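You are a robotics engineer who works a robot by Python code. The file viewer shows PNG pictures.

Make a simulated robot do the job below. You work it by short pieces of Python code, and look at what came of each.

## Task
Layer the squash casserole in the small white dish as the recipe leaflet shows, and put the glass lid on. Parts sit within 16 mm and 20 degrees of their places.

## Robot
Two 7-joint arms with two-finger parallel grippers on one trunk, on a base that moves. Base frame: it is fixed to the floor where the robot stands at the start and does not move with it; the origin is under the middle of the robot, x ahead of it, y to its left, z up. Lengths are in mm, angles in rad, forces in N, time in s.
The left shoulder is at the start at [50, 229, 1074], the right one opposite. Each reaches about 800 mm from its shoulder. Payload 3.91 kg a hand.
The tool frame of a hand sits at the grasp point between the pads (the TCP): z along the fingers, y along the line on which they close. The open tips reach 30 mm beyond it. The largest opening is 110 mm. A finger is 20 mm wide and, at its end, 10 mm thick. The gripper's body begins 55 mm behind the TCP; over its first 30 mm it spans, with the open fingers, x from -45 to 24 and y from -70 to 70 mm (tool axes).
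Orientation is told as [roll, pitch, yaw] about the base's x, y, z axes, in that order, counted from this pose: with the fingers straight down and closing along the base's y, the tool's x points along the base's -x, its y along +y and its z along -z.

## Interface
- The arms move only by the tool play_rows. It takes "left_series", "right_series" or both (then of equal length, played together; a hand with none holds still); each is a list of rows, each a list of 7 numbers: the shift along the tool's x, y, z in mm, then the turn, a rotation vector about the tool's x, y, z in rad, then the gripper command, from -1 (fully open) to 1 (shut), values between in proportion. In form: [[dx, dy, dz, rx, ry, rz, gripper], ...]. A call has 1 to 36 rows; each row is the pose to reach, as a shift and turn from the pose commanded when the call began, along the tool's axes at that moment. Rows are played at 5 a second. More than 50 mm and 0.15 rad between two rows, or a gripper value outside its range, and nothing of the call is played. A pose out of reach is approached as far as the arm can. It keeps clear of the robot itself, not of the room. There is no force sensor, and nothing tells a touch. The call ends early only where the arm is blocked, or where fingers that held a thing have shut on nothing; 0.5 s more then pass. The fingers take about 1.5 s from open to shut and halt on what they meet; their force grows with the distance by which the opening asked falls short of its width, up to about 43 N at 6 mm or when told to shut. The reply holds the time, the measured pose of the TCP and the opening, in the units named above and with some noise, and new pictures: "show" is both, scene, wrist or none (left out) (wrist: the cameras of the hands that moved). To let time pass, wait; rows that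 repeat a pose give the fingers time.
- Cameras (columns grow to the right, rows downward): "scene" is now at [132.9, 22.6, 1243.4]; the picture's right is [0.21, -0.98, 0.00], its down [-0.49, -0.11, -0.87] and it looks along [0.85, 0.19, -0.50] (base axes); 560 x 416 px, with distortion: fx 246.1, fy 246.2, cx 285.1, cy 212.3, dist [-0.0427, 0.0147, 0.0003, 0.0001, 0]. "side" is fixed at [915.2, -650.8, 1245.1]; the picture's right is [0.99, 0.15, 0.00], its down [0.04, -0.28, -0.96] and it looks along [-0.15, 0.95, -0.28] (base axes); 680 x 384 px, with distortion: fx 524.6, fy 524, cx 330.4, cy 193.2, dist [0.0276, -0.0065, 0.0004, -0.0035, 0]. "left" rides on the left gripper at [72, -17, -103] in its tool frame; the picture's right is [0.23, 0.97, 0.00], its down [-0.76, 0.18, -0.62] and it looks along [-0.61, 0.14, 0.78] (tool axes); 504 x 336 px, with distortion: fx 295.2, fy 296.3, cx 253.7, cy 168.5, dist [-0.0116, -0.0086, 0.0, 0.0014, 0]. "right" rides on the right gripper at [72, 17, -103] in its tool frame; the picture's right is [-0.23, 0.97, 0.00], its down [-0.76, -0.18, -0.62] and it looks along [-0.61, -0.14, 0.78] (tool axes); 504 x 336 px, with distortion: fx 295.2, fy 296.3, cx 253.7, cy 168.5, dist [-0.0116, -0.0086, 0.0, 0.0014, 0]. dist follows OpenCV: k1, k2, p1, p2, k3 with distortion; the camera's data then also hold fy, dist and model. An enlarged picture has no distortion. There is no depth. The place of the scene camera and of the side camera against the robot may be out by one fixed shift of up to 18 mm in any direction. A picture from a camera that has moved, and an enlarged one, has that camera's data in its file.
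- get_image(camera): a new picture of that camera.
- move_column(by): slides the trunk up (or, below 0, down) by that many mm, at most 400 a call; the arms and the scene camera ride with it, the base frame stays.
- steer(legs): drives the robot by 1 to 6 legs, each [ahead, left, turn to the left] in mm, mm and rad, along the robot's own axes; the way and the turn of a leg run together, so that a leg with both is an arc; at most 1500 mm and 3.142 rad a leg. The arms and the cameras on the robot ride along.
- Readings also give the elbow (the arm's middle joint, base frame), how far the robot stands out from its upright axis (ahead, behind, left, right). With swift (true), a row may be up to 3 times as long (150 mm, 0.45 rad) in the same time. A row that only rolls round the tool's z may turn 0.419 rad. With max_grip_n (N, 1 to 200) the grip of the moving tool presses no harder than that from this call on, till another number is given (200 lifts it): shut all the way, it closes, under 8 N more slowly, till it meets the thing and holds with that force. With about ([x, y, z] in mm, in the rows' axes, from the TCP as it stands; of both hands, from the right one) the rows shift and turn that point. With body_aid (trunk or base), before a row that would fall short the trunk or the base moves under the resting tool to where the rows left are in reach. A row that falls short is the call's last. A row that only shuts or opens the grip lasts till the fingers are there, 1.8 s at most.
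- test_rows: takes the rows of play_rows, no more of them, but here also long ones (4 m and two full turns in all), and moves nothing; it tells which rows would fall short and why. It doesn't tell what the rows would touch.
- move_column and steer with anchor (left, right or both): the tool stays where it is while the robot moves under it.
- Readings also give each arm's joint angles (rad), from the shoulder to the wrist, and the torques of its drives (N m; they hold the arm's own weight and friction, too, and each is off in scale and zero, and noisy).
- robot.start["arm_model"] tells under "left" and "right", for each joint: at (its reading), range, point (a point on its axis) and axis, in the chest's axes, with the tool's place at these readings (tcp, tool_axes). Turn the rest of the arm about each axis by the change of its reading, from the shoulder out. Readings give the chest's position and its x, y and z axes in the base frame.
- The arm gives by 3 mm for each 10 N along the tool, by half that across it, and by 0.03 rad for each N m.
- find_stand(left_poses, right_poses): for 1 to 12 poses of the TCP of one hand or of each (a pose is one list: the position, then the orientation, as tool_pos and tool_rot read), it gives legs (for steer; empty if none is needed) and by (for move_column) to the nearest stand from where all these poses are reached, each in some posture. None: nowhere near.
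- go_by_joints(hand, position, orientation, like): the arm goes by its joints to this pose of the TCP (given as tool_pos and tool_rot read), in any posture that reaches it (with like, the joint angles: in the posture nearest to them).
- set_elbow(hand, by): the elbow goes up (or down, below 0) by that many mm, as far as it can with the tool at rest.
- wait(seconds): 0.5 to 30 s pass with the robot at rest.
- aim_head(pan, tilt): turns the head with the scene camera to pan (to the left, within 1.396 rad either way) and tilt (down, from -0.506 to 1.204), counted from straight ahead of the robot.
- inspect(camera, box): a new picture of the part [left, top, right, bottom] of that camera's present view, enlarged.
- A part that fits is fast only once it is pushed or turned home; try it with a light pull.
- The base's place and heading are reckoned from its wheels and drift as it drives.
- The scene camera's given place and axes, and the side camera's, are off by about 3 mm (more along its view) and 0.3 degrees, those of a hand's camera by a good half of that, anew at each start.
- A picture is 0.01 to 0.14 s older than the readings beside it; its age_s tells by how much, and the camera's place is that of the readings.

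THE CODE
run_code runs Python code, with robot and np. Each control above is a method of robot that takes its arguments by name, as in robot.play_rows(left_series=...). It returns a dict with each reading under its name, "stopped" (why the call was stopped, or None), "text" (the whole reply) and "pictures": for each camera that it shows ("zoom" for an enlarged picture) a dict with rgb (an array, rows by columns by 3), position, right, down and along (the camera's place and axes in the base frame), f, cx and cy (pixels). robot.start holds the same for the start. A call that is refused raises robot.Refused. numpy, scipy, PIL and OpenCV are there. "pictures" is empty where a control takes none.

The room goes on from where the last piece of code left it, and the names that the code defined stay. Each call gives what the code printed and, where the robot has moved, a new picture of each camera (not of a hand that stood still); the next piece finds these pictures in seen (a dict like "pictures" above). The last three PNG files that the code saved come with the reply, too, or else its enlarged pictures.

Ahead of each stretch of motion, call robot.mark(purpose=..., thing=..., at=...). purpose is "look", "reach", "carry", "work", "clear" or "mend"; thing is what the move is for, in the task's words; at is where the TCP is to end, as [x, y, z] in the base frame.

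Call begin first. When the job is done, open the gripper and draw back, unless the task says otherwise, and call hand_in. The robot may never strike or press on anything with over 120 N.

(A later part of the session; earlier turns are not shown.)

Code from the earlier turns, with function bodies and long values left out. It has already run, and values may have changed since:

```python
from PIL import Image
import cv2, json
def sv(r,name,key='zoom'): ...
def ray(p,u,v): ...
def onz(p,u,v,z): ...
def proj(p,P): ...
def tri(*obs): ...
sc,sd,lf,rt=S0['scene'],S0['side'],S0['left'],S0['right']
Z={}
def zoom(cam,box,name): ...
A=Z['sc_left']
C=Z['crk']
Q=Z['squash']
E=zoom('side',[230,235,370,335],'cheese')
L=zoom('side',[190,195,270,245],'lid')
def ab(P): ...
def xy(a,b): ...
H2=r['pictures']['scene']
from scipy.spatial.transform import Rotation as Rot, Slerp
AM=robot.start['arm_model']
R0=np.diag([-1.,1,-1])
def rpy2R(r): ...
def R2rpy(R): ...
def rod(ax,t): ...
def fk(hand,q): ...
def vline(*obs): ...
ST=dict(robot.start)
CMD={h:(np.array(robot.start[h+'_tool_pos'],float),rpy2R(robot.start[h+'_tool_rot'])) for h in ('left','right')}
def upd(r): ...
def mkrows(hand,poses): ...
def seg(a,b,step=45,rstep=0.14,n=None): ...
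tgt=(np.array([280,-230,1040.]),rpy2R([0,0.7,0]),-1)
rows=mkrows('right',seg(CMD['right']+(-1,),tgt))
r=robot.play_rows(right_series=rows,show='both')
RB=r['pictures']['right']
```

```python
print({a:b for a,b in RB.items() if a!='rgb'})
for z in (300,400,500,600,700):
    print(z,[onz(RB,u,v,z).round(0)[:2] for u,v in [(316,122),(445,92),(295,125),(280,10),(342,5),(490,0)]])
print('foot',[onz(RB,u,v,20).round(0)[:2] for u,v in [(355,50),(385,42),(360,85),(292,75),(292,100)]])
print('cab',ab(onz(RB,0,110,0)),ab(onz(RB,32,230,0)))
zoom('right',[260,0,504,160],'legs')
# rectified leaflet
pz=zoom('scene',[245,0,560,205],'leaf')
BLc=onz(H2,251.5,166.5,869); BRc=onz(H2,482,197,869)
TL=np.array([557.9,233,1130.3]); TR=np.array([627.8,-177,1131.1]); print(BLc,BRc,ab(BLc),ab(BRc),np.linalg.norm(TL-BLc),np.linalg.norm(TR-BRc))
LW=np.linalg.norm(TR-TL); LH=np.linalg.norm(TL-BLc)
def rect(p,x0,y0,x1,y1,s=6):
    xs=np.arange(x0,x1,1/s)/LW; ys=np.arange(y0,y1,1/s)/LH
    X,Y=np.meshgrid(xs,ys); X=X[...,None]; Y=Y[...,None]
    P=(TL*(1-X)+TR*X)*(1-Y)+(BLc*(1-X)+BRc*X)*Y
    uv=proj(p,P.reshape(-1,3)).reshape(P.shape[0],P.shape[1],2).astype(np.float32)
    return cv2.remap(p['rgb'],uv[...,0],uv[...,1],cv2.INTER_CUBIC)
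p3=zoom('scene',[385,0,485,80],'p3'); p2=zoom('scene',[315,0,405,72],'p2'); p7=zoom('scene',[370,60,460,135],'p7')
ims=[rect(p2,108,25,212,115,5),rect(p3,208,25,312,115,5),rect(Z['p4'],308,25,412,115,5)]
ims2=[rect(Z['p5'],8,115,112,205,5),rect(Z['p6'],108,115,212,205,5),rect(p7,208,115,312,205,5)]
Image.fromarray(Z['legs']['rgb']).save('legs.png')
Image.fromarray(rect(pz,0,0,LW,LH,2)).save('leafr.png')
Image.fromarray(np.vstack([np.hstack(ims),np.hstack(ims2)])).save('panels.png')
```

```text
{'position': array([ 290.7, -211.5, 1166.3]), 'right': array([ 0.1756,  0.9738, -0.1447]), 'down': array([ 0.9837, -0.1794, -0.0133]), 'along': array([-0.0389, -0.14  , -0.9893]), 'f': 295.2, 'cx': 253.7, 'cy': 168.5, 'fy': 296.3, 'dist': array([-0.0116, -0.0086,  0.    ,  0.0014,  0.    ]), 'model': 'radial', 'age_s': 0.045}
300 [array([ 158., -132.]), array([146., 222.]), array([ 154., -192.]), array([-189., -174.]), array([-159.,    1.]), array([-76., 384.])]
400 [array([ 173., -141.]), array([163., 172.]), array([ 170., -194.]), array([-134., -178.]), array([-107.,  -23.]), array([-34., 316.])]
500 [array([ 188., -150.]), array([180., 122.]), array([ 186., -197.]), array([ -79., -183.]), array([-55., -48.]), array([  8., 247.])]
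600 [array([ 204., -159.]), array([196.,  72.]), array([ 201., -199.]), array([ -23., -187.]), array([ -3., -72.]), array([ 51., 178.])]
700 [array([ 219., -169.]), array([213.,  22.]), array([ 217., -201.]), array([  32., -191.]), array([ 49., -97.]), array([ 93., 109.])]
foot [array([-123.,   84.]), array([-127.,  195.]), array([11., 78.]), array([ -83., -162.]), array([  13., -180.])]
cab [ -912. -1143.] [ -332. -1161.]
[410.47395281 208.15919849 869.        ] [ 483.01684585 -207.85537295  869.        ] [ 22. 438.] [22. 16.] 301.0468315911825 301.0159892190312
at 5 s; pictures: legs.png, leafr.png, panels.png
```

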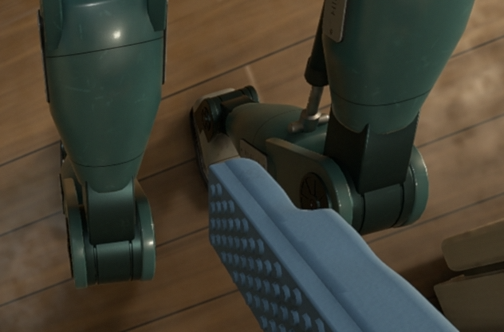

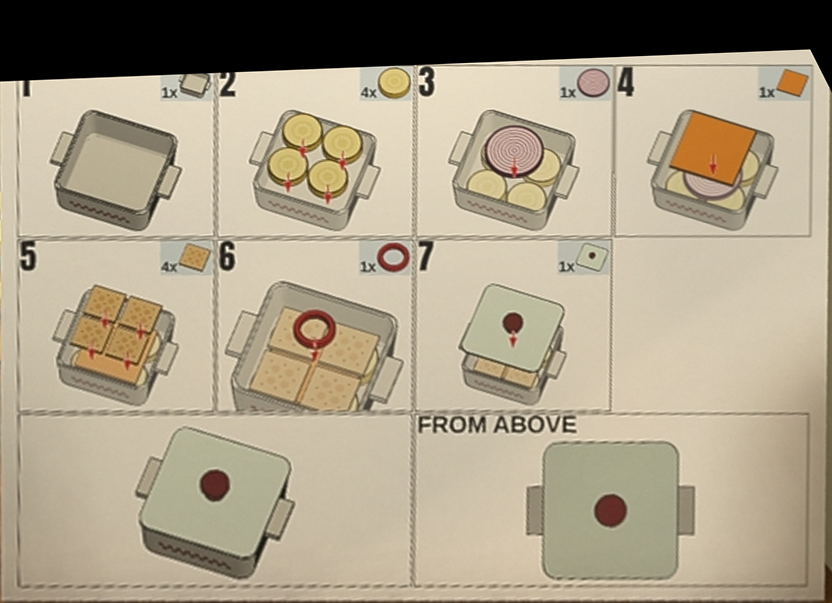

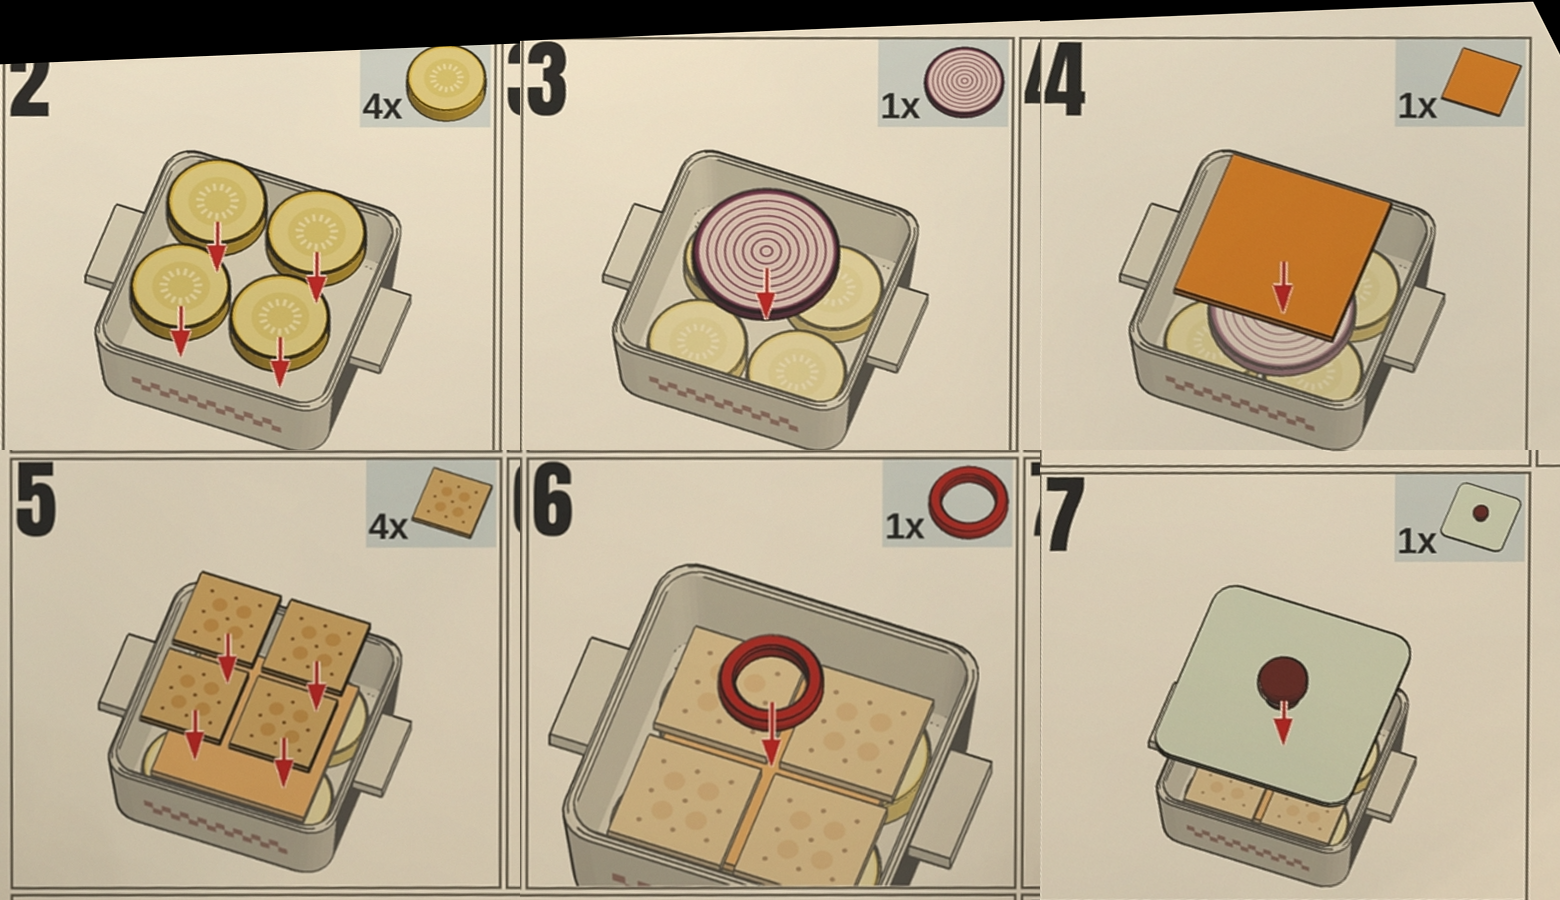

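```python
robot.mark(purpose='reach',thing='squash slice',at=[918,415,905])
r=robot.move_column(by=209); upd(r); print(r['text'])
RB2=robot.get_image(camera='right')['pictures']['right']
print(fk('right',[0]*7)[1].round(2))
```

```text
t: 8.4
left_tool_pos: [259.9, 125.3, 1439.6]
left_tool_rot: [0.0, 0.0, -0.001]
left_grip_width: 110.1
left_joint angles: [-0.304, 2.559, 1.262, 1.766, -0.476, 1.819, -1.984]
left_joint torques: [5.73, 1.6, 2.69, -5.15, 0.09, 0.03, 0.01]
left_elbow: [137.2, 382.4, 1538.8]
right_tool_pos: [281.1, -228.9, 1247.2]
right_tool_rot: [-0.002, 0.699, -0.003]
right_grip_width: 110.1
right_joint angles: [1.941, 0.962, -1.655, 1.974, -0.637, 2.009, -1.93]
right_joint torques: [10.65, -2.58, 4.96, -1.26, 0.74, 0.18, 0.07]
right_elbow: [229.4, -470.9, 1353.4]
trunk travel left (down, up): [-503.0, 0.0]
robot x, y, heading: [1.7, 0.2, 0.002]
stands out: [458.0, 295.0, 450.0, 535.0]
chest position: [0.7, -0.1, 1282.0]
chest axes: [[1.0, 0.0, -0.0001], [0.0, 1.0, 0.0], [0.0001, 0.0, 1.0]]
head pan, tilt: [0.351, 0.949]
[[-1.  0. -0.]
 [ 0.  1. -0.]
 [ 0. -0. -1.]]
at 8 s; pictures: scene, right, left, side
```

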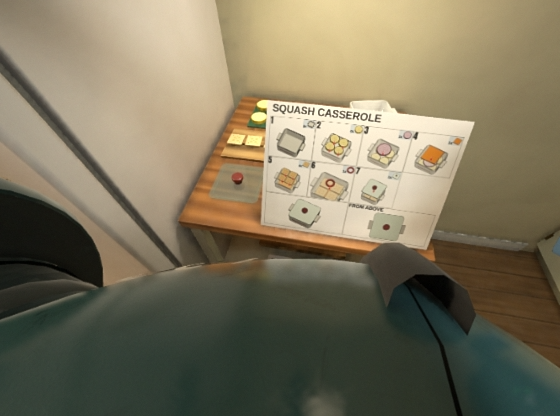

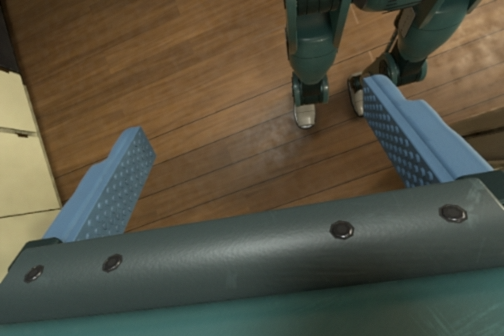

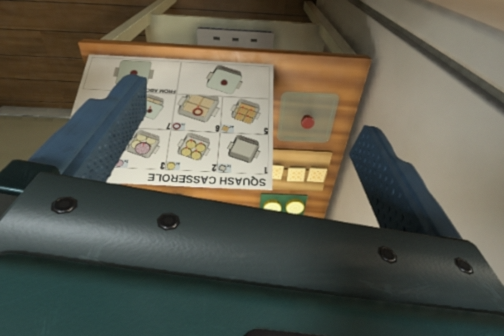

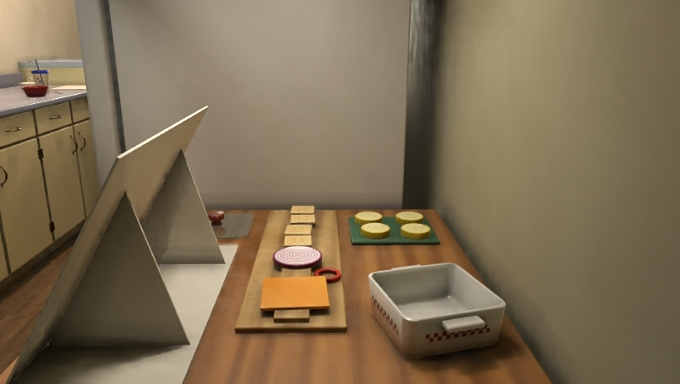

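```python
LF2=seen['left']; SC2=seen['scene']
zoom('left',[235,40,385,225],'l2')
zoom('right',[250,0,504,170],'legs2')
zoom('scene',[160,85,290,235],'sc2')
for z in (0,500,700,800,850):
    print(z,[onz(RB2,u,v,z).round(0)[:2] for u,v in [(311,94),(408,72),(285,5),(287,50),(293,95),(305,127),(478,5)]])
```

```text
0 [array([-49., -86.]), array([-54., 341.]), array([-486., -127.]), array([-275., -156.]), array([ -62., -167.]), array([  94., -140.]), array([-277.,  678.])]
500 [array([  75., -132.]), array([ 72., 140.]), array([-202., -158.]), array([ -68., -176.]), array([  67., -183.]), array([ 166., -166.]), array([-70., 354.])]
700 [array([ 125., -150.]), array([122.,  60.]), array([ -89., -170.]), array([  14., -184.]), array([ 118., -189.]), array([ 195., -176.]), array([ 13., 224.])]
800 [array([ 150., -159.]), array([148.,  19.]), array([ -32., -176.]), array([  56., -188.]), array([ 144., -193.]), array([ 209., -182.]), array([ 55., 160.])]
850 [array([ 162., -164.]), array([160.,  -1.]), array([  -4., -179.]), array([  76., -190.]), array([ 157., -194.]), array([ 217., -184.]), array([ 75., 127.])]
at 8 s; pictures: l2.png, legs2.png, sc2.png
```

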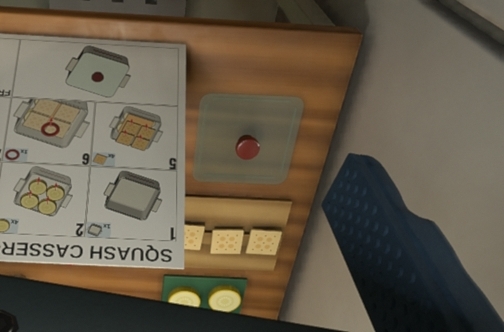

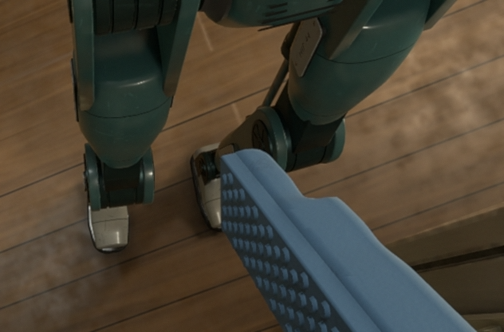

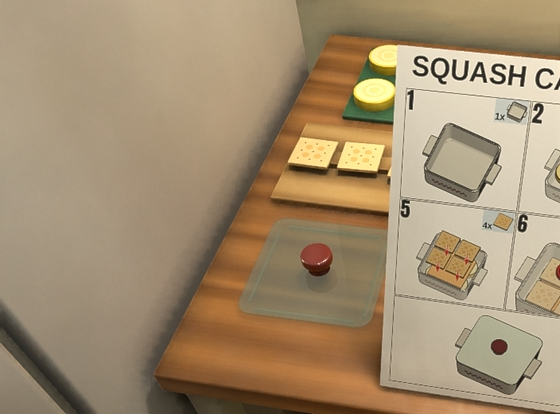

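```python
from scipy.optimize import least_squares
l2=Z['l2']; s2=Z['sc2']
knob=tri((s2,317,256),(L,232,139.5)); print('knob',knob)
sqa=tri((s2,374.5,91),(Q,191,119)); print('sqa',sqa)
c4=tri((s2,313,152),(C,329,70),(A,256,240)); print('c4',c4)
c3=tri((s2,361,157),(C,329,113),(A,380,241)); print('c3',c3)
tl=tri((s2,397,44),(sd,207,106.5)); print('TL',tl)
bfl=tri((s2,272,198),(C,171,75),(A,135,346)); print(bfl)
tfl=onz(s2,154,376,865.5); print('tfl',tfl,ab(tfl)); lbl=onz(s2,380,386,868); print(lbl)
obs=[(knob[0],l2,247.5,147.5),(sqa[0],l2,225,299),(c4[0],l2,264,242),(c3[0],l2,227,241.5),(tl[0],l2,184,268),(bfl[0],l2,292,202),(tfl,l2,363,34),(lbl,l2,186,44),(TR,LF2,0,0),(knob[0],lf,323,176),(BRc,LF2,88,55),(BRc,rt,199.5,162),(lbl,lf,280,106)]
obs=[o for o in obs if o[2]]
f=lambda s:np.concatenate([(proj(p,P+s)[0]-[u,v])/p['f']*700 for P,p,u,v in obs])
s=least_squares(f,[0,0,0.]); print('shift',s.x.round(1),f(s.x).round(1))
print('cheese',[onz(E,u,v,889).round(1)[:2] for u,v in [(200,165),(436,158),(454,274),(186,280)]])
print('cheese low',[onz(E,u,v,884).round(1)[:2] for u,v in [(453,285),(187,292)]])
print('ridge',[onz(E,u,v,884).round(1)[:2] for u,v in [(238,320),(375,318)]],[onz(E,u,v,874.5).round(1)[:2] for u,v in [(239,337),(375,336)]])
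print('board',[onz(E,u,v,874.5).round(1)[:2] for u,v in [(90,358),(521,355)]],[onz(E,u,v,865.5).round(1)[:2] for u,v in [(91,378),(521,375)]])
print('onion',[onz(E,u,v,893).round(1)[:2] for u,v in [(330,77),(234,80),(425,78),(330,42),(330,117)]],onz(E,330,133,884).round(1))
print('ring',[onz(E,u,v,883).round(1)[:2] for u,v in [(393,149),(499,149),(445,127),(448,172)]],onz(E,450,187,874.5).round(1))
print('c2',[onz(C,u,v,888.5).round(1)[:2] for u,v in [(253,144),(374,146),(366,187),(240,186)]])
print('c1',[onz(C,u,v,888.5).round(1)[:2] for u,v in [(243,195),(370,194),(372,241),(238,243)]],onz(C,371,249,884).round(1))
print('lid',[onz(s2,u,v,876).round(1)[:2] for u,v in [(285,220),(380,227),(266,230),(240,298),(252,315),(360,326),(371,316),(386,240)]])
```

```text
knob (array([522.9, 326. , 898.4]), [1.8, 1.8])
sqa (array([832.3, 396.2, 886.3]), [1.1, 1.1])
c4 (array([687.4, 413.9, 887.7]), [1.5, 0.2, 1.5])
c3 (array([699.6, 353.9, 887.8]), [2.3, 0.5, 2.1])
TL (array([ 557.7,  233.5, 1130. ]), [0.0, 0.0])
(array([608. , 431.4, 874.6]), [1.1, 0.8, 0.4])
tfl [347.46040181 421.21749748 865.5       ] [ -4. 659.]
[411.47380175 207.64482311 868.        ]
shift [-5.2 -3.5 -4.6] [ 0.1  2.3  0.5  3.2 -0.4  1.5 -1.1  1.1  2.2  0.8 -1.3 -0.5 -1.8 -1.2
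  0.2  0.9  0.3 -1.1  0.3 -0.9  0.4 -0.3 -0.6 -3.2]
cheese [array([697.9,  68.1]), array([790.8,  89.3]), array([813.1,  -4.8]), array([718.9, -24. ])]
cheese low [array([812.6,  -3.8]), array([719. , -23.6])]
ridge [array([742.1, -39.9]), array([789.2, -31.1])] [array([741. , -35.2]), array([788.3, -27.1])]
board [array([693.5, -56.8]), array([840.9, -31.7])] [array([692.8, -55. ]), array([840.8, -29.9])]
onion [array([732.6, 154.8]), array([691.7, 145. ]), array([774.1, 160.2]), array([723.9, 194.6]), array([741.7, 113.2])] [740.7 116.8 884. ]
ring [array([769.6, 107.5]), array([813.3, 114.3]), array([787.5, 132.4]), array([795.7,  89.5])] [795.9  93.3 874.5]
c2 [array([677.1, 309.7]), array([727.1, 315.1]), array([732.9, 267.9]), array([683.4, 261.3])]
c1 [array([686.9, 251.8]), array([735.9, 260.6]), array([745.9, 212.7]), array([696.8, 203. ])] [744.9 215.7 884. ]
lid [array([577.3, 397.4]), array([604.3, 290.3]), array([555.5, 409.9]), array([457.1, 386.1]), array([441.3, 362.8]), array([466.4, 252.7]), array([482.1, 247.5]), array([587.6, 275.8])]
at 8 s; pictures: none, as the robot has not moved
```

```python
SH=np.array([-5.2,-3.5,-4.6]); O=np.array([464,-227.])+SH[:2]
def Rz(t): return rod([0,0,1.],t)
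def Ry(t): return rod([0,1.,0],t)
def Rt(yaw,tilt): return Rz(np.radians(yaw))@Ry(-np.radians(tilt))@R0   # table frame; tilt>0: fingers point toward yaw direction
GD=24
def body(stand,P,R=None):
    a,b,h=stand; M=Rz(-np.radians(h)); p=M@(np.array(P,float)-[a,b,1282]); return p if R is None else (p,M@R)
def dsw(stand,G,yaw,tilt):
    R=Rt(yaw,tilt); W=np.array(G,float)-R[:,2]*(190+GD); return np.linalg.norm(body(stand,W)-[50,-229,0])
u_=np.array([0.908,0.418]); v_=np.array([-0.418,0.908]); dc=u_*869+v_*(-390.3); DC=ab(dc+SH[:2]); print('dish',dc,DC)
def slot(k,r,c=DC,ang=14.9): t=np.radians(ang+45+90*k); return np.array(c)+r*np.array([np.cos(t),np.sin(t)])
for n,P in dict(ch=(755,32),on=(733,156),ring=(791.5,113),c1=(716.4,232),c2=(705,288.5),c3=(700,354),c4=(688,412.5)).items(): print(n,ab(np.array(P)+SH[:2]))
def mint(stand,G,yaw,dm=600):
    for t in range(0,45):
        if dsw(stand,G,yaw,t)<=dm: return t
    return 99
for a in (-260,-240,-225):
  for b in (300,340,380):
    for h in (70,80):
        s=(a,b,h)
        print(s,'sqb',mint(s,[557,553,877],15),'sqd',mint(s,[557,478,877],10),'slot-30',mint(s,list(slot(-1,41))+[875],-30),'slot60',mint(s,list(slot(0,41))+[875],60),mint(s,list(slot(0,41))+[875],-30),'slot240',round(dsw(s,list(slot(2,41))+[875],0,0)),'centre',round(dsw(s,list(DC)+[892],0,0)))
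zoom('right',[20,110,190,250],'f1'); zoom('right',[345,60,504,200],'f2')
```

```text
dish [952.1974   8.8496] [521. 149.]
ch [331. 205.]
on [331. 331.]
ring [381. 279.]
c1 [327. 409.]
c2 [326. 467.]
c3 [332. 532.]
c4 [330. 592.]
(-260, 300, 70) sqb 25 sqd 16 slot-30 10 slot60 6 3 slot240 583 centre 589
(-260, 300, 80) sqb 19 sqd 11 slot-30 12 slot60 19 4 slot240 594 centre 596
(-260, 340, 70) sqb 19 sqd 12 slot-30 13 slot60 99 5 slot240 595 centre 598
(-260, 340, 80) sqb 14 sqd 8 slot-30 16 slot60 99 7 slot240 608 centre 608
(-260, 380, 70) sqb 15 sqd 9 slot-30 17 slot60 99 7 slot240 609 centre 610
(-260, 380, 80) sqb 11 sqd 6 slot-30 21 slot60 99 10 slot240 625 centre 623
(-240, 300, 70) sqb 19 sqd 10 slot-30 4 slot60 0 0 slot240 565 centre 570
(-240, 300, 80) sqb 13 sqd 6 slot-30 7 slot60 0 0 slot240 576 centre 578
(-240, 340, 70) sqb 14 sqd 6 slot-30 7 slot60 0 0 slot240 578 centre 580
(-240, 340, 80) sqb 9 sqd 3 slot-30 11 slot60 5 1 slot240 591 centre 590
(-240, 380, 70) sqb 9 sqd 3 slot-30 11 slot60 8 2 slot240 592 centre 592
(-240, 380, 80) sqb 5 sqd 1 slot-30 15 slot60 99 5 slot240 608 centre 605
(-225, 300, 70) sqb 15 sqd 6 slot-30 0 slot60 0 0 slot240 552 centre 556
(-225, 300, 80) sqb 9 sqd 2 slot-30 3 slot60 0 0 slot240 563 centre 565
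(-225, 340, 70) sqb 10 sqd 2 slot-30 3 slot60 0 0 slot240 564 centre 566
(-225, 340, 80) sqb 5 sqd 0 slot-30 7 slot60 0 0 slot240 578 centre 577
(-225, 380, 70) sqb 5 sqd 0 slot-30 7 slot60 0 0 slot240 579 centre 579
(-225, 380, 80) sqb 1 sqd 0 slot-30 11 slot60 6 1 slot240 596 centre 592
at 8 s; pictures: f1.png, f2.png
```

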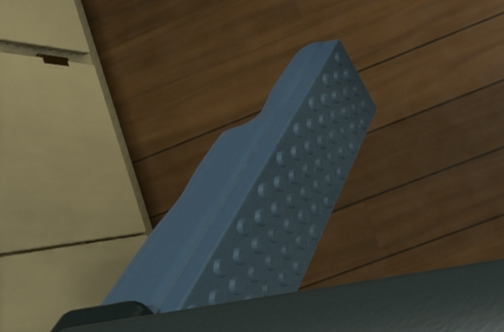

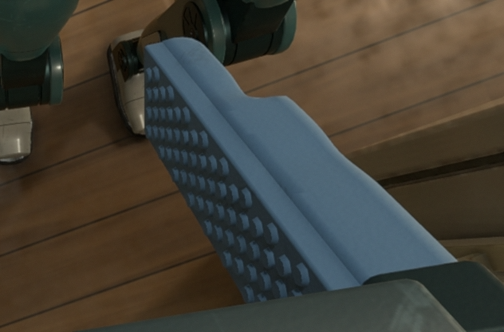

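```python
def toolcam(p,hand='right'):
    P=np.array(ST[hand+'_tool_pos']); R=rpy2R(ST[hand+'_tool_rot']); q=dict(p)
    q['position']=R.T@(p['position']-P)
    for k in('right','down','along'): q[k]=R.T@p[k]
    return q
def onx(p,u,v,x): o,d=ray(p,u,v); return (o+d*(x-o[0])/d[0]).round(1)
f1=toolcam(Z['f1']); f2=toolcam(Z['f2']); print(f2['position'])
print([onx(f2,u,v,10)[1:] for u,v in [(145,46),(163,41),(180,37),(200,42),(246,97),(286,97),(340,150),(375,177),(458,262),(325,287)]])
print([onx(f1,u,v,10)[1:] for u,v in [(338,40),(308,44),(258,117),(224,132),(160,222),(103,303),(183,305)]], onx(f1,377,110,-10), onx(f2,145,135,-10))
RNG=np.array(AM['right']['range']); SHO=np.array([50,-229,0.])
def swivel(P):
    d=P[5]-P[1]; d/=np.linalg.norm(d); up=np.array([0,0,1.])-d*d[2]; up/=np.linalg.norm(up); out=np.cross(d,up)
    e=P[3]-P[1]; return np.degrees(np.arctan2(e@up,e@out))
def ik(p,R,sw,q0):
    def f(q):
        t,Rq,P,_=fk('right',q)
        return np.r_[t-p,300*Rot.from_matrix(Rq@R.T).as_rotvec(),0.05*(swivel(P)-sw)]
    s=least_squares(f,np.clip(q0,RNG[:,0]+.051,RNG[:,1]-.051),bounds=(RNG[:,0]+.05,RNG[:,1]-.05))
    return s.x,np.linalg.norm(s.fun[:6])
def leafclear(stand,q):
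    a,b,h=stand; P=fk('right',q)[2]@Rz(np.radians(h)).T+[a,b,1282]
    S=np.vstack([P[i]+(P[j]-P[i])*np.linspace(0,1,30)[:,None] for i,j in((1,3),(3,5))])
    d=np.sqrt((S[:,0]-171)**2+(S[:,2]-1126.5)**2+(S[:,1]-np.clip(S[:,1],18,438))**2); k=d.argmin()
    return d[k].round(0),S[k].round(0),P[3].round(0)
stand=(-238,340,77)
for n,G,yaw,t in [('hover',[330,330,1180],0,0),('sqb',[557,553,877],15,11),('slot-30',list(slot(-1,41))+[875],-30,11),('slot150',list(slot(1,41))+[875],-30,0),('c4',[330,592,884],90,0),('c1',[327,409,884],90,0),('ch',[331,205,884],-90,0),('lid',[151,533,890],0,0)]:
    R=Rt(yaw,t); p,Rb=body(stand,np.array(G)-R[:,2]*GD,R)
    for sw in (0,30,60):
        q,e=ik(p,Rb,sw,[1.6,1.2,-2,1.0,2.0,-1.3,0]); print(n,sw,q.round(2),round(e,1),round(swivel(fk('right',q)[2])),leafclear(stand,q))
```

```text
[  72.19279779   17.5271015  -102.7769948 ]
[array([54.9, 28.9]), array([58.5, 29.4]), array([61.7, 29.5]), array([64.1, 25.5]), array([63.4,  2.2]), array([68.6, -0.2]), array([ 68.6, -17.1]), array([ 69.4, -24.6]), array([ 68.9, -42.3]), array([ 54.6, -42.9])]
[array([-56.8,  29.1]), array([-64.4,  30.3]), array([-65.1,   3.5]), array([-70.9,   0.5]), array([-71.2, -23.2]), array([-71.2, -39.4]), array([-56.7, -42.4])] [-10.  -57.   29.9] [-10.   54.8  28.8]
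hover 0 [ 1.34  2.4  -1.14  2.05  1.85 -1.73  1.05] 0.0 0 (np.float64(204.0), array([ 102.,  180., 1318.]), array([ 166.,   84., 1341.]))
hover 30 [ 1.03  2.52 -1.11  2.05  2.01 -1.48  0.95] 0.0 18 (np.float64(232.0), array([  16.,  304., 1300.]), array([ 142.,   96., 1413.]))
hover 60 [ 1.03  2.52 -1.11  2.05  2.01 -1.48  0.95] 0.1 18 (np.float64(232.0), array([  16.,  304., 1300.]), array([ 142.,   96., 1413.]))
sqb 0 [ 0.7   1.15 -0.85  0.62  1.37 -1.08  0.48] 0.0 0 (np.float64(91.0), array([ 198.,  362., 1214.]), array([ 289.,  373., 1183.]))
sqb 30 [ 1.08  1.2  -1.7   0.62  1.87 -0.92  0.47] 0.0 30 (np.float64(116.0), array([ 193.,  369., 1240.]), array([ 296.,  386., 1218.]))
sqb 60 [ 1.42  1.12 -2.51  0.62  2.45 -0.79  0.35] 0.0 60 (np.float64(132.0), array([ 192.,  388., 1257.]), array([ 295.,  415., 1243.]))
slot-30 0 [ 1.09  1.77 -2.52  0.87  2.81 -0.6   0.38] 20.5 81 (np.float64(160.0), array([ 165.,  268., 1287.]), array([ 284.,  219., 1290.]))
slot-30 30 [ 1.09  1.77 -2.52  0.87  2.81 -0.6   0.38] 20.5 81 (np.float64(160.0), array([ 165.,  268., 1287.]), array([ 284.,  219., 1290.]))
slot-30 60 [ 1.09  1.77 -2.52  0.87  2.81 -0.6   0.38] 20.5 81 (np.float64(160.0), array([ 165.,  268., 1287.]), array([ 284.,  219., 1290.]))
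slot150 0 [ 2.07  2.27 -2.14  1.02  1.39 -1.26  0.74] 0.0 0 (np.float64(65.0), array([ 196.,  135., 1187.]), array([ 203.,  127., 1184.]))
slot150 30 [ 1.73  2.11 -2.33  1.02  1.85 -1.01  0.73] 0.0 30 (np.float64(126.0), array([ 190.,  171., 1251.]), array([ 231.,  137., 1245.]))
slot150 60 [ 1.33  1.93 -2.43  1.02  2.42 -0.79  0.55] 0.0 60 (np.float64(161.0), array([ 171.,  232., 1287.]), array([ 262.,  177., 1290.]))
c4 0 [ 0.2   1.27 -0.51  1.58  1.27 -1.29 -0.07] 0.0 0 (np.float64(95.0), array([ 199.,  317., 1217.]), array([ 291.,  308., 1187.]))
c4 30 [ 1.71  1.34 -2.36  1.58  1.61 -0.92 -0.01] 0.0 30 (np.float64(154.0), array([ 168.,  346., 1281.]), array([ 307.,  354., 1280.]))
c4 60 [ 1.83  1.31 -2.52  1.58  1.65 -0.87 -0.02] 0.0 34 (np.float64(160.0), array([ 167.,  351., 1286.]), array([ 306.,  361., 1290.]))
c1 0 [ 2.08  2.19 -2.41  1.91  1.15 -1.3  -0.32] 0.0 0 (np.float64(74.0), array([ 203.,  156., 1193.]), array([ 219.,  143., 1186.]))
c1 30 [ 1.36  1.91 -2.08  1.91  1.38 -0.89 -0.18] 0.0 30 (np.float64(141.0), array([ 304.,  324., 1171.]), array([ 267.,  186., 1290.]))
c1 60 [-0.    1.9  -1.08  1.91  1.64 -0.46 -0.13] 0.0 60 (np.float64(151.0), array([ 321.,  387., 1144.]), array([ 290.,  279., 1367.]))
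ch 0 [ 1.58  2.52 -2.19  1.83  1.39 -0.98  2.29] 0.0 24 (np.float64(83.0), array([ 228.,  129., 1186.]), array([ 132.,   58., 1269.]))
ch 30 [ 1.49  2.47 -2.21  1.83  1.44 -0.89  2.3 ] 0.0 30 (np.float64(95.0), array([ 241.,  137., 1190.]), array([ 145.,   65., 1289.]))
ch 60 [ 1.02  2.22 -2.2   1.83  1.78 -0.47  2.28] 0.0 60 (np.float64(134.0), array([ 294.,  181., 1180.]), array([ 212.,  129., 1363.]))
lid 0 [-0.12  1.29 -0.44  2.22  1.   -1.33  2.12] 0.0 0 (np.float64(27.0), array([ 193.,  454., 1130.]), array([ 286.,  278., 1187.]))
lid 30 [ 1.77  1.35 -2.52  2.22  1.09 -0.97  2.34] 0.0 26 (np.float64(56.0), array([ 194.,  482., 1153.]), array([ 307.,  347., 1282.]))
lid 60 [ 1.77  1.35 -2.52  2.22  1.09 -0.97  2.34] 0.0 26 (np.float64(56.0), array([ 194.,  482., 1153.]), array([ 307.,  347., 1282.]))
at 8 s; pictures: none, as the robot has not moved
```

```python
def jac(q):
    t,R,P,Ax=fk('right',q); return t,R,np.vstack([np.cross(Ax,t-P).T/1000,Ax.T])
def dls(q,p,R,it=60,lam=0.01):
    q=np.array(q,float)
    for _ in range(it):
        t,Rq,J=jac(q); e=np.r_[(p-t)/1000,Rot.from_matrix(R@Rq.T).as_rotvec()]
        if np.linalg.norm(e)<1e-4: break
        free=np.ones(7,bool)
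        for _2 in range(3):
            Jf=J*free; dq=Jf.T@np.linalg.solve(Jf@Jf.T+lam**2*np.eye(6),e)
            bad=((q>=RNG[:,1]-1e-6)&(dq>0))|((q<=RNG[:,0]+1e-6)&(dq<0))
            if not bad.any(): break
            free&=~bad
        m=abs(dq).max(); q=np.clip(q+dq*min(1,0.15/max(m,1e-9)),RNG[:,0],RNG[:,1])
    return q,np.linalg.norm(e[:3])*1000
q=np.array(AM['right']['at'])
for p,R,g in seg((np.array([336.3,-105,-0.6]),R0,0),(np.array([280,-230,-34.]),rpy2R([0,.7,0]),0),n=10):
    q,e=dls(q,p,R); print(q.round(2),round(e,1))
def GP(G,yaw,t,g=-1): R=Rt(yaw,t); return (np.array(G,float)-R[:,2]*GD,R,g)
def simpath(stand,q,wps,verbose=True):
    for w0,w1 in zip(wps[:-1],wps[1:]):
        mc=999; me=0
        for p,R,g in seg(w0,w1,step=25,rstep=.08):
            q,e=dls(q,*body(stand,p,R)); mc=min(mc,leafclear(stand,q)[0]); me=max(me,e)
        if verbose: print('  ',p.round(0),q.round(2),'err',round(me,1),'sw',round(swivel(fk('right',q)[2])),'clear',mc)
    return q
for stand in [(-238,340,77),(-235,310,85),(-235,380,70)]:
  for sw in (30,55):
    hov=GP([450,400,1120],0,0); q,e=ik(*body(stand,*hov[:2]),sw,[1.6,1.2,-2,1.0,2.0,-1.3,0]); print(stand,sw,q.round(2),round(e,1))
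    s_=list(slot(-1,41))
    simpath(stand,q,[hov,GP([557,553,950],15,11),GP([557,553,877],15,11),GP([557,553,950],15,11),GP(s_+[950],-30,11),GP(s_+[875],-30,11),GP(s_+[950],-30,11),GP([557,478,950],10,6),GP([557,478,877],10,6)])
```

```text
[ 1.73  0.59 -1.11  1.99 -1.11  2.01 -1.58] 0.0
[ 1.73  0.63 -1.12  1.99 -1.05  2.01 -1.6 ] 0.0
[ 1.73  0.67 -1.15  1.99 -0.99  2.01 -1.63] 0.0
[ 1.73  0.72 -1.18  1.99 -0.93  2.01 -1.66] 0.0
[ 1.74  0.77 -1.22  1.99 -0.88  2.01 -1.69] 0.0
[ 1.76  0.81 -1.28  1.99 -0.82  2.01 -1.73] 0.0
[ 1.79  0.86 -1.35  1.98 -0.77  2.01 -1.77] 0.0
[ 1.83  0.9  -1.44  1.98 -0.72  2.01 -1.82] 0.0
[ 1.89  0.93 -1.55  1.98 -0.67  2.01 -1.88] 0.0
[ 1.97  0.96 -1.68  1.97 -0.63  2.01 -1.94] 0.0
(-238, 340, 77) 30 [ 0.64  2.13 -1.04  1.56  2.03 -1.29  0.84] 0.0
   [553. 552. 974.] [ 0.67  1.29 -0.73  0.84  1.32 -1.24  0.57] err 0.0 sw -3 clear 113.0
   [553. 552. 901.] [ 0.66  1.14 -0.75  0.62  1.31 -1.1   0.48] err 0.1 sw -4 clear 88.0
   [553. 552. 974.] [ 0.67  1.29 -0.73  0.84  1.32 -1.24  0.57] err 0.0 sw -3 clear 97.0
   [553. 131. 974.] [ 0.73  1.85 -2.16  0.86  2.86 -0.74  0.32] err 0.0 sw 80 clear 122.0
   [553. 131. 899.] [ 1.13  1.76 -2.57  0.84  2.86 -0.64  0.33] err 19.1 sw 82 clear 159.0
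   [553. 131. 974.] [ 0.89  1.88 -2.19  0.86  2.68 -0.76  0.4 ] err 3.9 sw 73 clear 159.0
   [555. 478. 974.] [ 0.74  1.48 -1.1   0.89  1.7  -1.16  0.55] err 0.0 sw 17 clear 139.0
   [555. 478. 901.] [ 0.66  1.32 -1.13  0.69  1.75 -1.04  0.46] err 0.0 sw 21 clear 113.0
(-238, 340, 77) 55 [ 0.21  2.29 -1.01  1.56  2.42 -1.04  0.63] 0.0
   [553. 552. 974.] [-1.15  2.05  0.    0.88  2.6  -0.77  0.36] err 4.0 sw 68 clear 175.0
   [553. 552. 901.] [-1.15  1.98  0.03  1.02  2.4  -0.61  0.52] err 45.7 sw 65 clear 173.0
   [553. 552. 974.] [-1.15  2.05  0.    0.88  2.6  -0.77  0.36] err 30.4 sw 68 clear 173.0
   [553. 131. 974.] [ 0.73  1.85 -2.16  0.86  2.86 -0.74  0.32] err 0.0 sw 80 clear 179.0
   [553. 131. 899.] [ 1.13  1.76 -2.57  0.84  2.86 -0.64  0.33] err 19.1 sw 82 clear 159.0
   [553. 131. 974.] [ 0.89  1.88 -2.19  0.86  2.68 -0.76  0.4 ] err 3.9 sw 73 clear 159.0
   [555. 478. 974.] [ 0.74  1.48 -1.1   0.89  1.7  -1.16  0.55] err 0.0 sw 17 clear 139.0
   [555. 478. 901.] [ 0.66  1.32 -1.13  0.69  1.75 -1.04  0.46] err 0.0 sw 21 clear 113.0
(-235, 310, 85) 30 [ 0.8   2.23 -1.23  1.57  2.03 -1.29  0.84] 0.0
   [553. 552. 974.] [ 0.74  1.48 -1.13  0.86  1.67 -1.08  0.59] err 0.0 sw 19 clear 140.0
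   [553. 552. 901.] [ 0.67  1.31 -1.16  0.65  1.74 -0.95  0.5 ] err 0.0 sw 23 clear 112.0
   [553. 552. 974.] [ 0.75  1.48 -1.14  0.86  1.67 -1.07  0.59] err 0.0 sw 19 clear 123.0
   [553. 131. 974.] [ 1.07  1.99 -2.42  0.87  2.75 -0.75  0.36] err 0.0 sw 75 clear 148.0
   [553. 131. 899.] [ 1.82  2.09 -2.56  0.65  2.05 -0.86  0.53] err 0.0 sw 41 clear 119.0
   [553. 131. 974.] [ 1.41  2.14 -2.23  0.87  2.1  -0.9   0.6 ] err 0.0 sw 45 clear 136.0
   [555. 478. 974.] [ 1.24  1.62 -1.8   0.9   1.89 -1.07  0.53] err 0.0 sw 30 clear 153.0
   [555. 478. 901.] [ 1.05  1.44 -1.97  0.7   2.27 -0.88  0.37] err 0.0 sw 50 clear 135.0
(-235, 310, 85) 55 [ 0.37  2.34 -1.22  1.57  2.42 -1.04  0.63] 0.0
   [553. 552. 974.] [ 0.18  1.4  -0.32  0.86  1.42 -1.19  0.59] err 0.0 sw 3 clear 122.0
   [553. 552. 901.] [ 0.33  1.21 -0.38  0.65  1.29 -1.11  0.49] err 0.1 sw -5 clear 87.0
   [553. 552. 974.] [ 0.17  1.39 -0.31  0.86  1.42 -1.19  0.59] err 0.0 sw 3 clear 99.0
   [553. 131. 974.] [ 1.01  1.96 -2.44  0.87  2.86 -0.74  0.31] err 0.0 sw 80 clear 144.0
   [553. 131. 899.] [ 1.1   1.91 -2.57  0.96  2.86 -0.59  0.35] err 35.4 sw 82 clear 171.0
   [553. 131. 974.] [ 1.01  1.96 -2.44  0.87  2.85 -0.74  0.32] err 18.7 sw 80 clear 171.0
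   [555. 478. 974.] [ 0.52  1.63 -1.16  0.9   1.98 -1.03  0.51] err 0.0 sw 35 clear 157.0
   [555. 478. 901.] [ 0.48  1.44 -1.21  0.7   2.04 -0.94  0.43] err 0.0 sw 38 clear 127.0
(-235, 380, 70) 30 [ 0.51  2.08 -0.89  1.58  2.03 -1.29  0.82] 0.0
   [553. 552. 974.] [ 0.66  1.15 -0.5   0.89  1.09 -1.35  0.53] err 0.0 sw -18 clear 94.0
   [553. 552. 901.] [ 0.65  1.02 -0.53  0.68  1.06 -1.19  0.45] err 0.0 sw -19 clear 72.0
   [553. 552. 974.] [ 0.66  1.15 -0.5   0.88  1.09 -1.35  0.53] err 0.0 sw -18 clear 80.0
   [553. 131. 974.] [ 0.42  1.78 -1.82  0.84  2.86 -0.75  0.29] err 0.0 sw 80 clear 99.0
   [553. 131. 899.] [ 1.15  1.65 -2.57  0.75  2.86 -0.68  0.3 ] err 12.3 sw 81 clear 149.0
   [553. 131. 974.] [ 0.99  1.83 -2.05  0.84  2.41 -0.82  0.47] err 0.0 sw 60 clear 151.0
   [555. 478. 974.] [ 1.    1.4  -1.31  0.92  1.63 -1.18  0.55] err 0.0 sw 14 clear 135.0
   [555. 478. 901.] [ 0.88  1.26 -1.34  0.72  1.73 -1.04  0.46] err 0.0 sw 20 clear 113.0
(-235, 380, 70) 55 [ 0.11  2.28 -0.87  1.58  2.42 -1.04  0.61] 0.0
   [553. 552. 974.] [-1.15  2.13  0.05  0.94  2.54 -0.74  0.39] err 7.4 sw 66 clear 181.0
   [553. 552. 901.] [-1.15  2.14 -0.07  1.1   2.59 -0.55  0.41] err 51.3 sw 73 clear 181.0
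   [553. 552. 974.] [-1.15  2.18 -0.05  0.94  2.69 -0.72  0.32] err 35.5 sw 73 clear 182.0
   [553. 131. 974.] [ 0.42  1.78 -1.82  0.84  2.86 -0.75  0.29] err 0.0 sw 80 clear 178.0
   [553. 131. 899.] [ 1.15  1.65 -2.57  0.75  2.86 -0.68  0.3 ] err 12.3 sw 81 clear 149.0
   [553. 131. 974.] [ 0.99  1.83 -2.05  0.84  2.41 -0.82  0.47] err 0.0 sw 60 clear 151.0
   [555. 478. 974.] [ 1.    1.4  -1.31  0.92  1.63 -1.18  0.55] err 0.0 sw 14 clear 135.0
   [555. 478. 901.] [ 0.88  1.26 -1.34  0.72  1.73 -1.04  0.46] err 0.0 sw 20 clear 113.0
at 8 s; pictures: none, as the robot has not moved
```

```python
for stand in [(-222,440,50),(-225,420,58)]:
  s=stand
  print(s,'sqb',mint(s,[557,553,877],15),'sqd',mint(s,[557,478,877],10),'slot-30',mint(s,list(slot(-1,41))+[875],-30),'slot60',mint(s,list(slot(0,41))+[875],60),'slot240',round(dsw(s,list(slot(2,41))+[875],0,0)),'sqa',round(dsw(s,[470,552,877],0,0)))
  for sw in (20,45):
    hov=GP([330,330,1180],0,0); q,e=ik(*body(stand,*hov[:2]),sw,[1.9,1.2,-2,1.5,1.5,-1.3,0]); print(stand,sw,q.round(2),round(e,1))
    s_=list(slot(-1,41)); s2_=list(slot(2,41))
    q=simpath(stand,q,[hov,GP([557,553,950],15,11),GP([557,553,877],15,11),GP([557,553,950],15,11),GP(s_+[950],-30,11),GP(s_+[875],-30,11),GP(s_+[950],-30,11),GP([478,480,950],10,0),GP([478,480,877],10,0),GP([478,480,950],10,0),GP(s2_+[950],60,0),GP(s2_+[875],60,0),GP(s2_+[950],60,0),
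      GP([331,331,950],90,0),GP([331,331,885],90,0),GP([331,331,950],90,0),GP([521,149,950],15,0),GP([521,149,890],15,0),GP([521,149,950],15,0),GP([331,205,950],90,0),GP([331,205,885],90,0),GP([331,205,950],90,0),GP([521,149,950],15,0),GP([330,592,950],90,0),GP([330,592,885],90,0),GP([330,592,950],90,0),GP([151,533,950],90,0),GP([151,533,890],90,0)])
```

```text
-1.06  2.56  0.28  1.63  2.2  -0.66 -0.26] err 0.0 sw 59 clear 182.0
   [330. 592. 909.] [-1.15  2.57  0.25  1.63  2.15 -0.56 -0.22] err 28.9 sw 62 clear 178.0
   [330. 592. 974.] [-1.07  2.55  0.29  1.63  2.18 -0.67 -0.24] err 11.4 sw 58 clear 185.0
   [151. 533. 974.] [-0.98  2.57  0.34  2.3   1.38 -0.61  0.8 ] err 0.0 sw 52 clear 103.0
   [151. 533. 914.] [-1.15  2.57  0.33  2.21  1.19 -0.58  0.91] err 14.8 sw 53 clear 78.0
(-222, 440, 50) 45 [ 0.3   2.44 -0.62  2.    2.31 -1.14  0.72] 0.0
   [553. 552. 974.] [-1.15  2.57 -0.06  1.08  2.86 -0.66  0.24] err 48.0 sw 80 clear 199.0
   [553. 552. 901.] [-1.15  2.57 -0.09  1.22  2.86 -0.51  0.26] err 95.2 sw 82 clear 203.0
   [553. 552. 974.] [-1.15  2.57 -0.06  1.08  2.86 -0.66  0.24] err 78.4 sw 80 clear 203.0
   [553. 131. 974.] [-1.05  1.92 -0.32  0.79  2.86 -0.78  0.32] err 38.2 sw 80 clear 176.0
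   [553. 131. 899.] [-1.15  1.89 -0.26  0.91  2.86 -0.62  0.34] err 35.6 sw 82 clear 168.0
   [553. 131. 974.] [-1.05  1.91 -0.31  0.79  2.85 -0.78  0.33] err 20.4 sw 79 clear 169.0
   [478. 480. 974.] [-1.13  2.47 -0.03  1.19  2.79 -0.77  0.32] err 0.1 sw 76 clear 183.0
   [478. 480. 901.] [-1.15  2.46 -0.07  1.31  2.8  -0.6   0.33] err 45.7 sw 78 clear 198.0
   [478. 480. 974.] [-1.13  2.47 -0.04  1.19  2.8  -0.76  0.32] err 27.2 sw 76 clear 199.0
   [500. 114. 974.] [-0.44  1.73 -0.56  0.86  2.46 -1.01 -1.17] err 0.0 sw 57 clear 175.0
   [500. 114. 899.] [-0.08  1.33 -0.24  0.64  1.68 -1.18 -1.1 ] err 0.1 sw 13 clear 87.0
   [500. 114. 974.] [-0.49  1.75 -0.54  0.86  2.51 -1.   -1.19] err 0.1 sw 59 clear 111.0
   [331. 331. 974.] [-0.59  2.35 -0.59  1.99  2.43 -0.28 -0.94] err 0.0 sw 79 clear 164.0
   [331. 331. 909.] [-0.88  2.29 -0.44  1.89  2.41 -0.16 -0.9 ] err 0.0 sw 83 clear 152.0
   [331. 331. 974.] [-0.58  2.35 -0.59  1.99  2.42 -0.28 -0.94] err 0.0 sw 79 clear 155.0
   [521. 149. 974.] [-0.99  1.89 -0.3   0.8   2.84 -0.97 -0.47] err 0.1 sw 75 clear 174.0
   [521. 149. 914.] [-1.15  1.82 -0.08  0.84  2.71 -0.87 -0.41] err 19.6 sw 70 clear 163.0
   [521. 149. 974.] [-0.94  1.83 -0.2   0.8   2.65 -1.   -0.4 ] err 9.3 sw 66 clear 164.0
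   [331. 205. 974.] [-0.12  2.16 -1.11  1.91  2.36 -0.38 -1.26] err 0.0 sw 74 clear 161.0
   [331. 205. 909.] [-0.34  1.99 -0.97  1.8   2.25 -0.28 -1.16] err 0.0 sw 76 clear 144.0
   [331. 205. 974.] [-0.12  2.16 -1.11  1.91  2.36 -0.38 -1.26] err 0.0 sw 74 clear 149.0
   [521. 149. 974.] [-0.92  1.81 -0.16  0.8   2.58 -1.01 -0.37] err 0.1 sw 62 clear 170.0
   [330. 592. 974.] [-1.06  2.56  0.28  1.63  2.2  -0.66 -0.26] err 0.0 sw 59 clear 182.0
   [330. 592. 909.] [-1.15  2.57  0.25  1.63  2.15 -0.56 -0.22] err 28.9 sw 62 clear 178.0
   [330. 592. 974.] [-1.07  2.55  0.29  1.63  2.18 -0.67 -0.24] err 11.4 sw 58 clear 185.0
   [151. 533. 974.] [-0.98  2.57  0.34  2.3   1.38 -0.61  0.8 ] err 0.0 sw 52 clear 103.0
   [151. 533. 914.] [-1.15  2.57  0.33  2.21  1.19 -0.58  0.91] err 14.8 sw 53 clear 78.0
(-225, 420, 58) sqb 9 sqd 3 slot-30 9 slot60 0 slot240 586 sqa 553
(-225, 420, 58) 20 [ 0.81  2.27 -0.84  2.04  2.03 -1.45  0.93] 0.0
   [553. 552. 974.] [ 0.9   0.93 -0.66  0.85  0.97 -1.39  0.5 ] err 0.0 sw -27 clear 84.0
   [553. 552. 901.] [ 0.87  0.82 -0.67  0.63  0.95 -1.21  0.42] err 0.0 sw -26 clear 66.0
   [553. 552. 974.] [ 0.9   0.93 -0.66  0.85  0.97 -1.39  0.5 ] err 0.0 sw -27 clear 72.0
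   [553. 131. 974.] [ 0.03  1.72 -1.07  0.85  2.39 -0.83  0.5 ] err 0.0 sw 59 clear 84.0
   [553. 131. 899.] [ 0.07  1.47 -0.97  0.62  2.21 -0.83  0.48] err 0.1 sw 49 clear 123.0
   [553. 131. 974.] [-0.02  1.72 -1.04  0.85  2.41 -0.82  0.49] err 0.0 sw 60 clear 142.0
   [478. 480. 974.] [ 0.46  1.13 -0.36  1.27  1.16 -1.59  0.71] err 0.1 sw -20 clear 77.0
   [478. 480. 901.] [ 0.43  1.03 -0.4   1.13  1.1  -1.44  0.65] err 0.0 sw -19 clear 55.0
   [478. 480. 974.] [ 0.46  1.13 -0.36  1.27  1.16 -1.59  0.71] err 0.0 sw -20 clear 62.0
   [500. 114. 974.] [ 0.19  1.77 -1.36  0.91  2.64 -0.94 -1.25] err 0.0 sw 67 clear 84.0
   [500. 114. 899.] [ 0.19  1.56 -1.39  0.71  2.66 -0.91 -1.3 ] err 0.0 sw 67 clear 140.0
   [500. 114. 974.] [ 0.2   1.77 -1.37  0.91  2.64 -0.95 -1.25] err 0.0 sw 67 clear 157.0
   [331. 331. 974.] [-0.29  2.21 -0.85  2.03  2.09 -0.35 -0.68] err 0.0 sw 72 clear 164.0
   [331. 331. 909.] [-0.63  2.1  -0.66  1.92  1.95 -0.21 -0.52] err 0.0 sw 77 clear 153.0
   [331. 331. 974.] [-0.28  2.2  -0.85  2.03  2.08 -0.35 -0.68] err 0.0 sw 72 clear 155.0
   [521. 149. 974.] [-0.13  1.74 -0.98  0.86  2.59 -0.98 -0.38] err 0.0 sw 64 clear 174.0
   [521. 149. 914.] [-0.11  1.54 -0.82  0.7   2.35 -1.   -0.35] err 0.1 sw 51 clear 137.0
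   [521. 149. 974.] [-0.19  1.75 -0.95  0.86  2.62 -0.97 -0.4 ] err 0.0 sw 65 clear 153.0
   [331. 205. 974.] [ 0.09  2.17 -1.4   1.93  2.41 -0.34 -1.33] err 0.0 sw 76 clear 162.0
   [331. 205. 909.] [-0.04  1.98 -1.35  1.82  2.36 -0.23 -1.27] err 0.0 sw 80 clear 146.0
   [331. 205. 974.] [ 0.09  2.17 -1.4   1.93  2.41 -0.34 -1.33] err 0.0 sw 76 clear 150.0
   [521. 149. 974.] [-0.22  1.75 -0.94  0.86  2.65 -0.97 -0.41] err 0.0 sw 66 clear 171.0
   [330. 592. 974.] [-0.97  2.45  0.15  1.69  2.19 -0.62 -0.23] err 0.0 sw 61 clear 187.0
   [330. 592. 909.] [-1.15  2.57  0.08  1.61  2.37 -0.44 -0.34] err 6.3 sw 71 clear 187.0
   [330. 592. 974.] [-0.96  2.55  0.05  1.69  2.38 -0.54 -0.35] err 0.0 sw 68 clear 193.0
   [151. 533. 974.] [-0.89  2.57  0.16  2.34  1.3  -0.5   0.94] err 0.0 sw 59 clear 104.0
   [151. 533. 914.] [-1.15  2.54  0.23  2.23  1.05 -0.52  1.12] err 0.1 sw 58 clear 85.0
(-225, 420, 58) 45 [ 0.45  2.52 -0.83  2.04  2.3  -1.14  0.72] 0.0
   [553. 552. 974.] [-1.15  2.37  0.04  1.04  2.61 -0.68  0.39] err 25.8 sw 71 clear 189.0
   [553. 552. 901.] [-1.15  2.39 -0.07  1.2   2.68 -0.51  0.39] err 72.9 sw 77 clear 193.0
   [553. 552. 974.] [-1.15  2.4  -0.03  1.04  2.72 -0.67  0.34] err 55.5 sw 75 clear 194.0
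   [553. 131. 974.] [-0.49  1.78 -0.81  0.85  2.74 -0.76  0.36] err 17.2 sw 75 clear 178.0
   [553. 131. 899.] [-0.31  1.39 -0.31  0.62  1.89 -0.91  0.54] err 0.0 sw 32 clear 109.0
   [553. 131. 974.] [-0.58  1.8  -0.79  0.85  2.83 -0.75  0.32] err 0.1 sw 79 clear 139.0
   [478. 480. 974.] [-1.01  2.3  -0.12  1.27  2.7  -0.74  0.38] err 0.0 sw 73 clear 185.0
   [478. 480. 901.] [-1.15  2.22  0.02  1.27  2.53 -0.64  0.48] err 25.8 sw 69 clear 186.0
   [478. 480. 974.] [-1.    2.24 -0.03  1.27  2.54 -0.77  0.46] err 8.4 sw 66 clear 186.0
   [500. 114. 974.] [ 0.06  1.78 -1.29  0.91  2.72 -0.93 -1.28] err 0.0 sw 70 clear 184.0
   [500. 114. 899.] [ 0.06  1.56 -1.25  0.71  2.65 -0.91 -1.29] err 0.0 sw 67 clear 140.0
   [500. 114. 974.] [ 0.05  1.78 -1.29  0.91  2.73 -0.93 -1.29] err 0.0 sw 71 clear 157.0
   [331. 331. 974.] [-0.4   2.27 -0.83  2.03  2.34 -0.27 -0.88] err 0.0 sw 78 clear 164.0
   [331. 331. 909.] [-0.73  2.17 -0.64  1.92  2.29 -0.13 -0.8 ] err 0.0 sw 84 clear 154.0
   [331. 331. 974.] [-0.4   2.27 -0.83  2.03  2.32 -0.27 -0.87] err 0.0 sw 78 clear 156.0
   [521. 149. 974.] [-0.35  1.77 -0.88  0.86  2.73 -0.96 -0.44] err 0.0 sw 71 clear 174.0
   [521. 149. 914.] [-0.35  1.52 -0.54  0.7   2.3  -1.01 -0.34] err 0.0 sw 49 clear 135.0
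   [521. 149. 974.] [-0.44  1.79 -0.85  0.86  2.8  -0.95 -0.47] err 0.0 sw 74 clear 155.0
   [331. 205. 974.] [ 0.01  2.18 -1.37  1.93  2.56 -0.31 -1.45] err 0.0 sw 80 clear 163.0
   [331. 205. 909.] [-0.13  1.99 -1.3   1.82  2.51 -0.21 -1.4 ] err 0.0 sw 82 clear 147.0
   [331. 205. 974.] [ 0.01  2.18 -1.37  1.93  2.56 -0.31 -1.45] err 0.0 sw 80 clear 151.0
   [521. 149. 974.] [-0.41  1.78 -0.86  0.86  2.78 -0.95 -0.46] err 0.0 sw 73 clear 172.0
   [330. 592. 974.] [-0.96  2.57  0.04  1.69  2.41 -0.53 -0.37] err 0.0 sw 69 clear 189.0
   [330. 592. 909.] [-1.15  2.57  0.08  1.61  2.37 -0.44 -0.34] err 6.3 sw 71 clear 187.0
   [330. 592. 974.] [-0.96  2.55  0.05  1.69  2.38 -0.54 -0.35] err 0.0 sw 68 clear 193.0
   [151. 533. 974.] [-0.89  2.57  0.16  2.34  1.3  -0.5   0.94] err 0.0 sw 59 clear 104.0
   [151. 533. 914.] [-1.15  2.54  0.23  2.23  1.05 -0.52  1.12] err 0.1 sw 58 clear 85.0
at 8 s; pictures: none, as the robot has not moved
```

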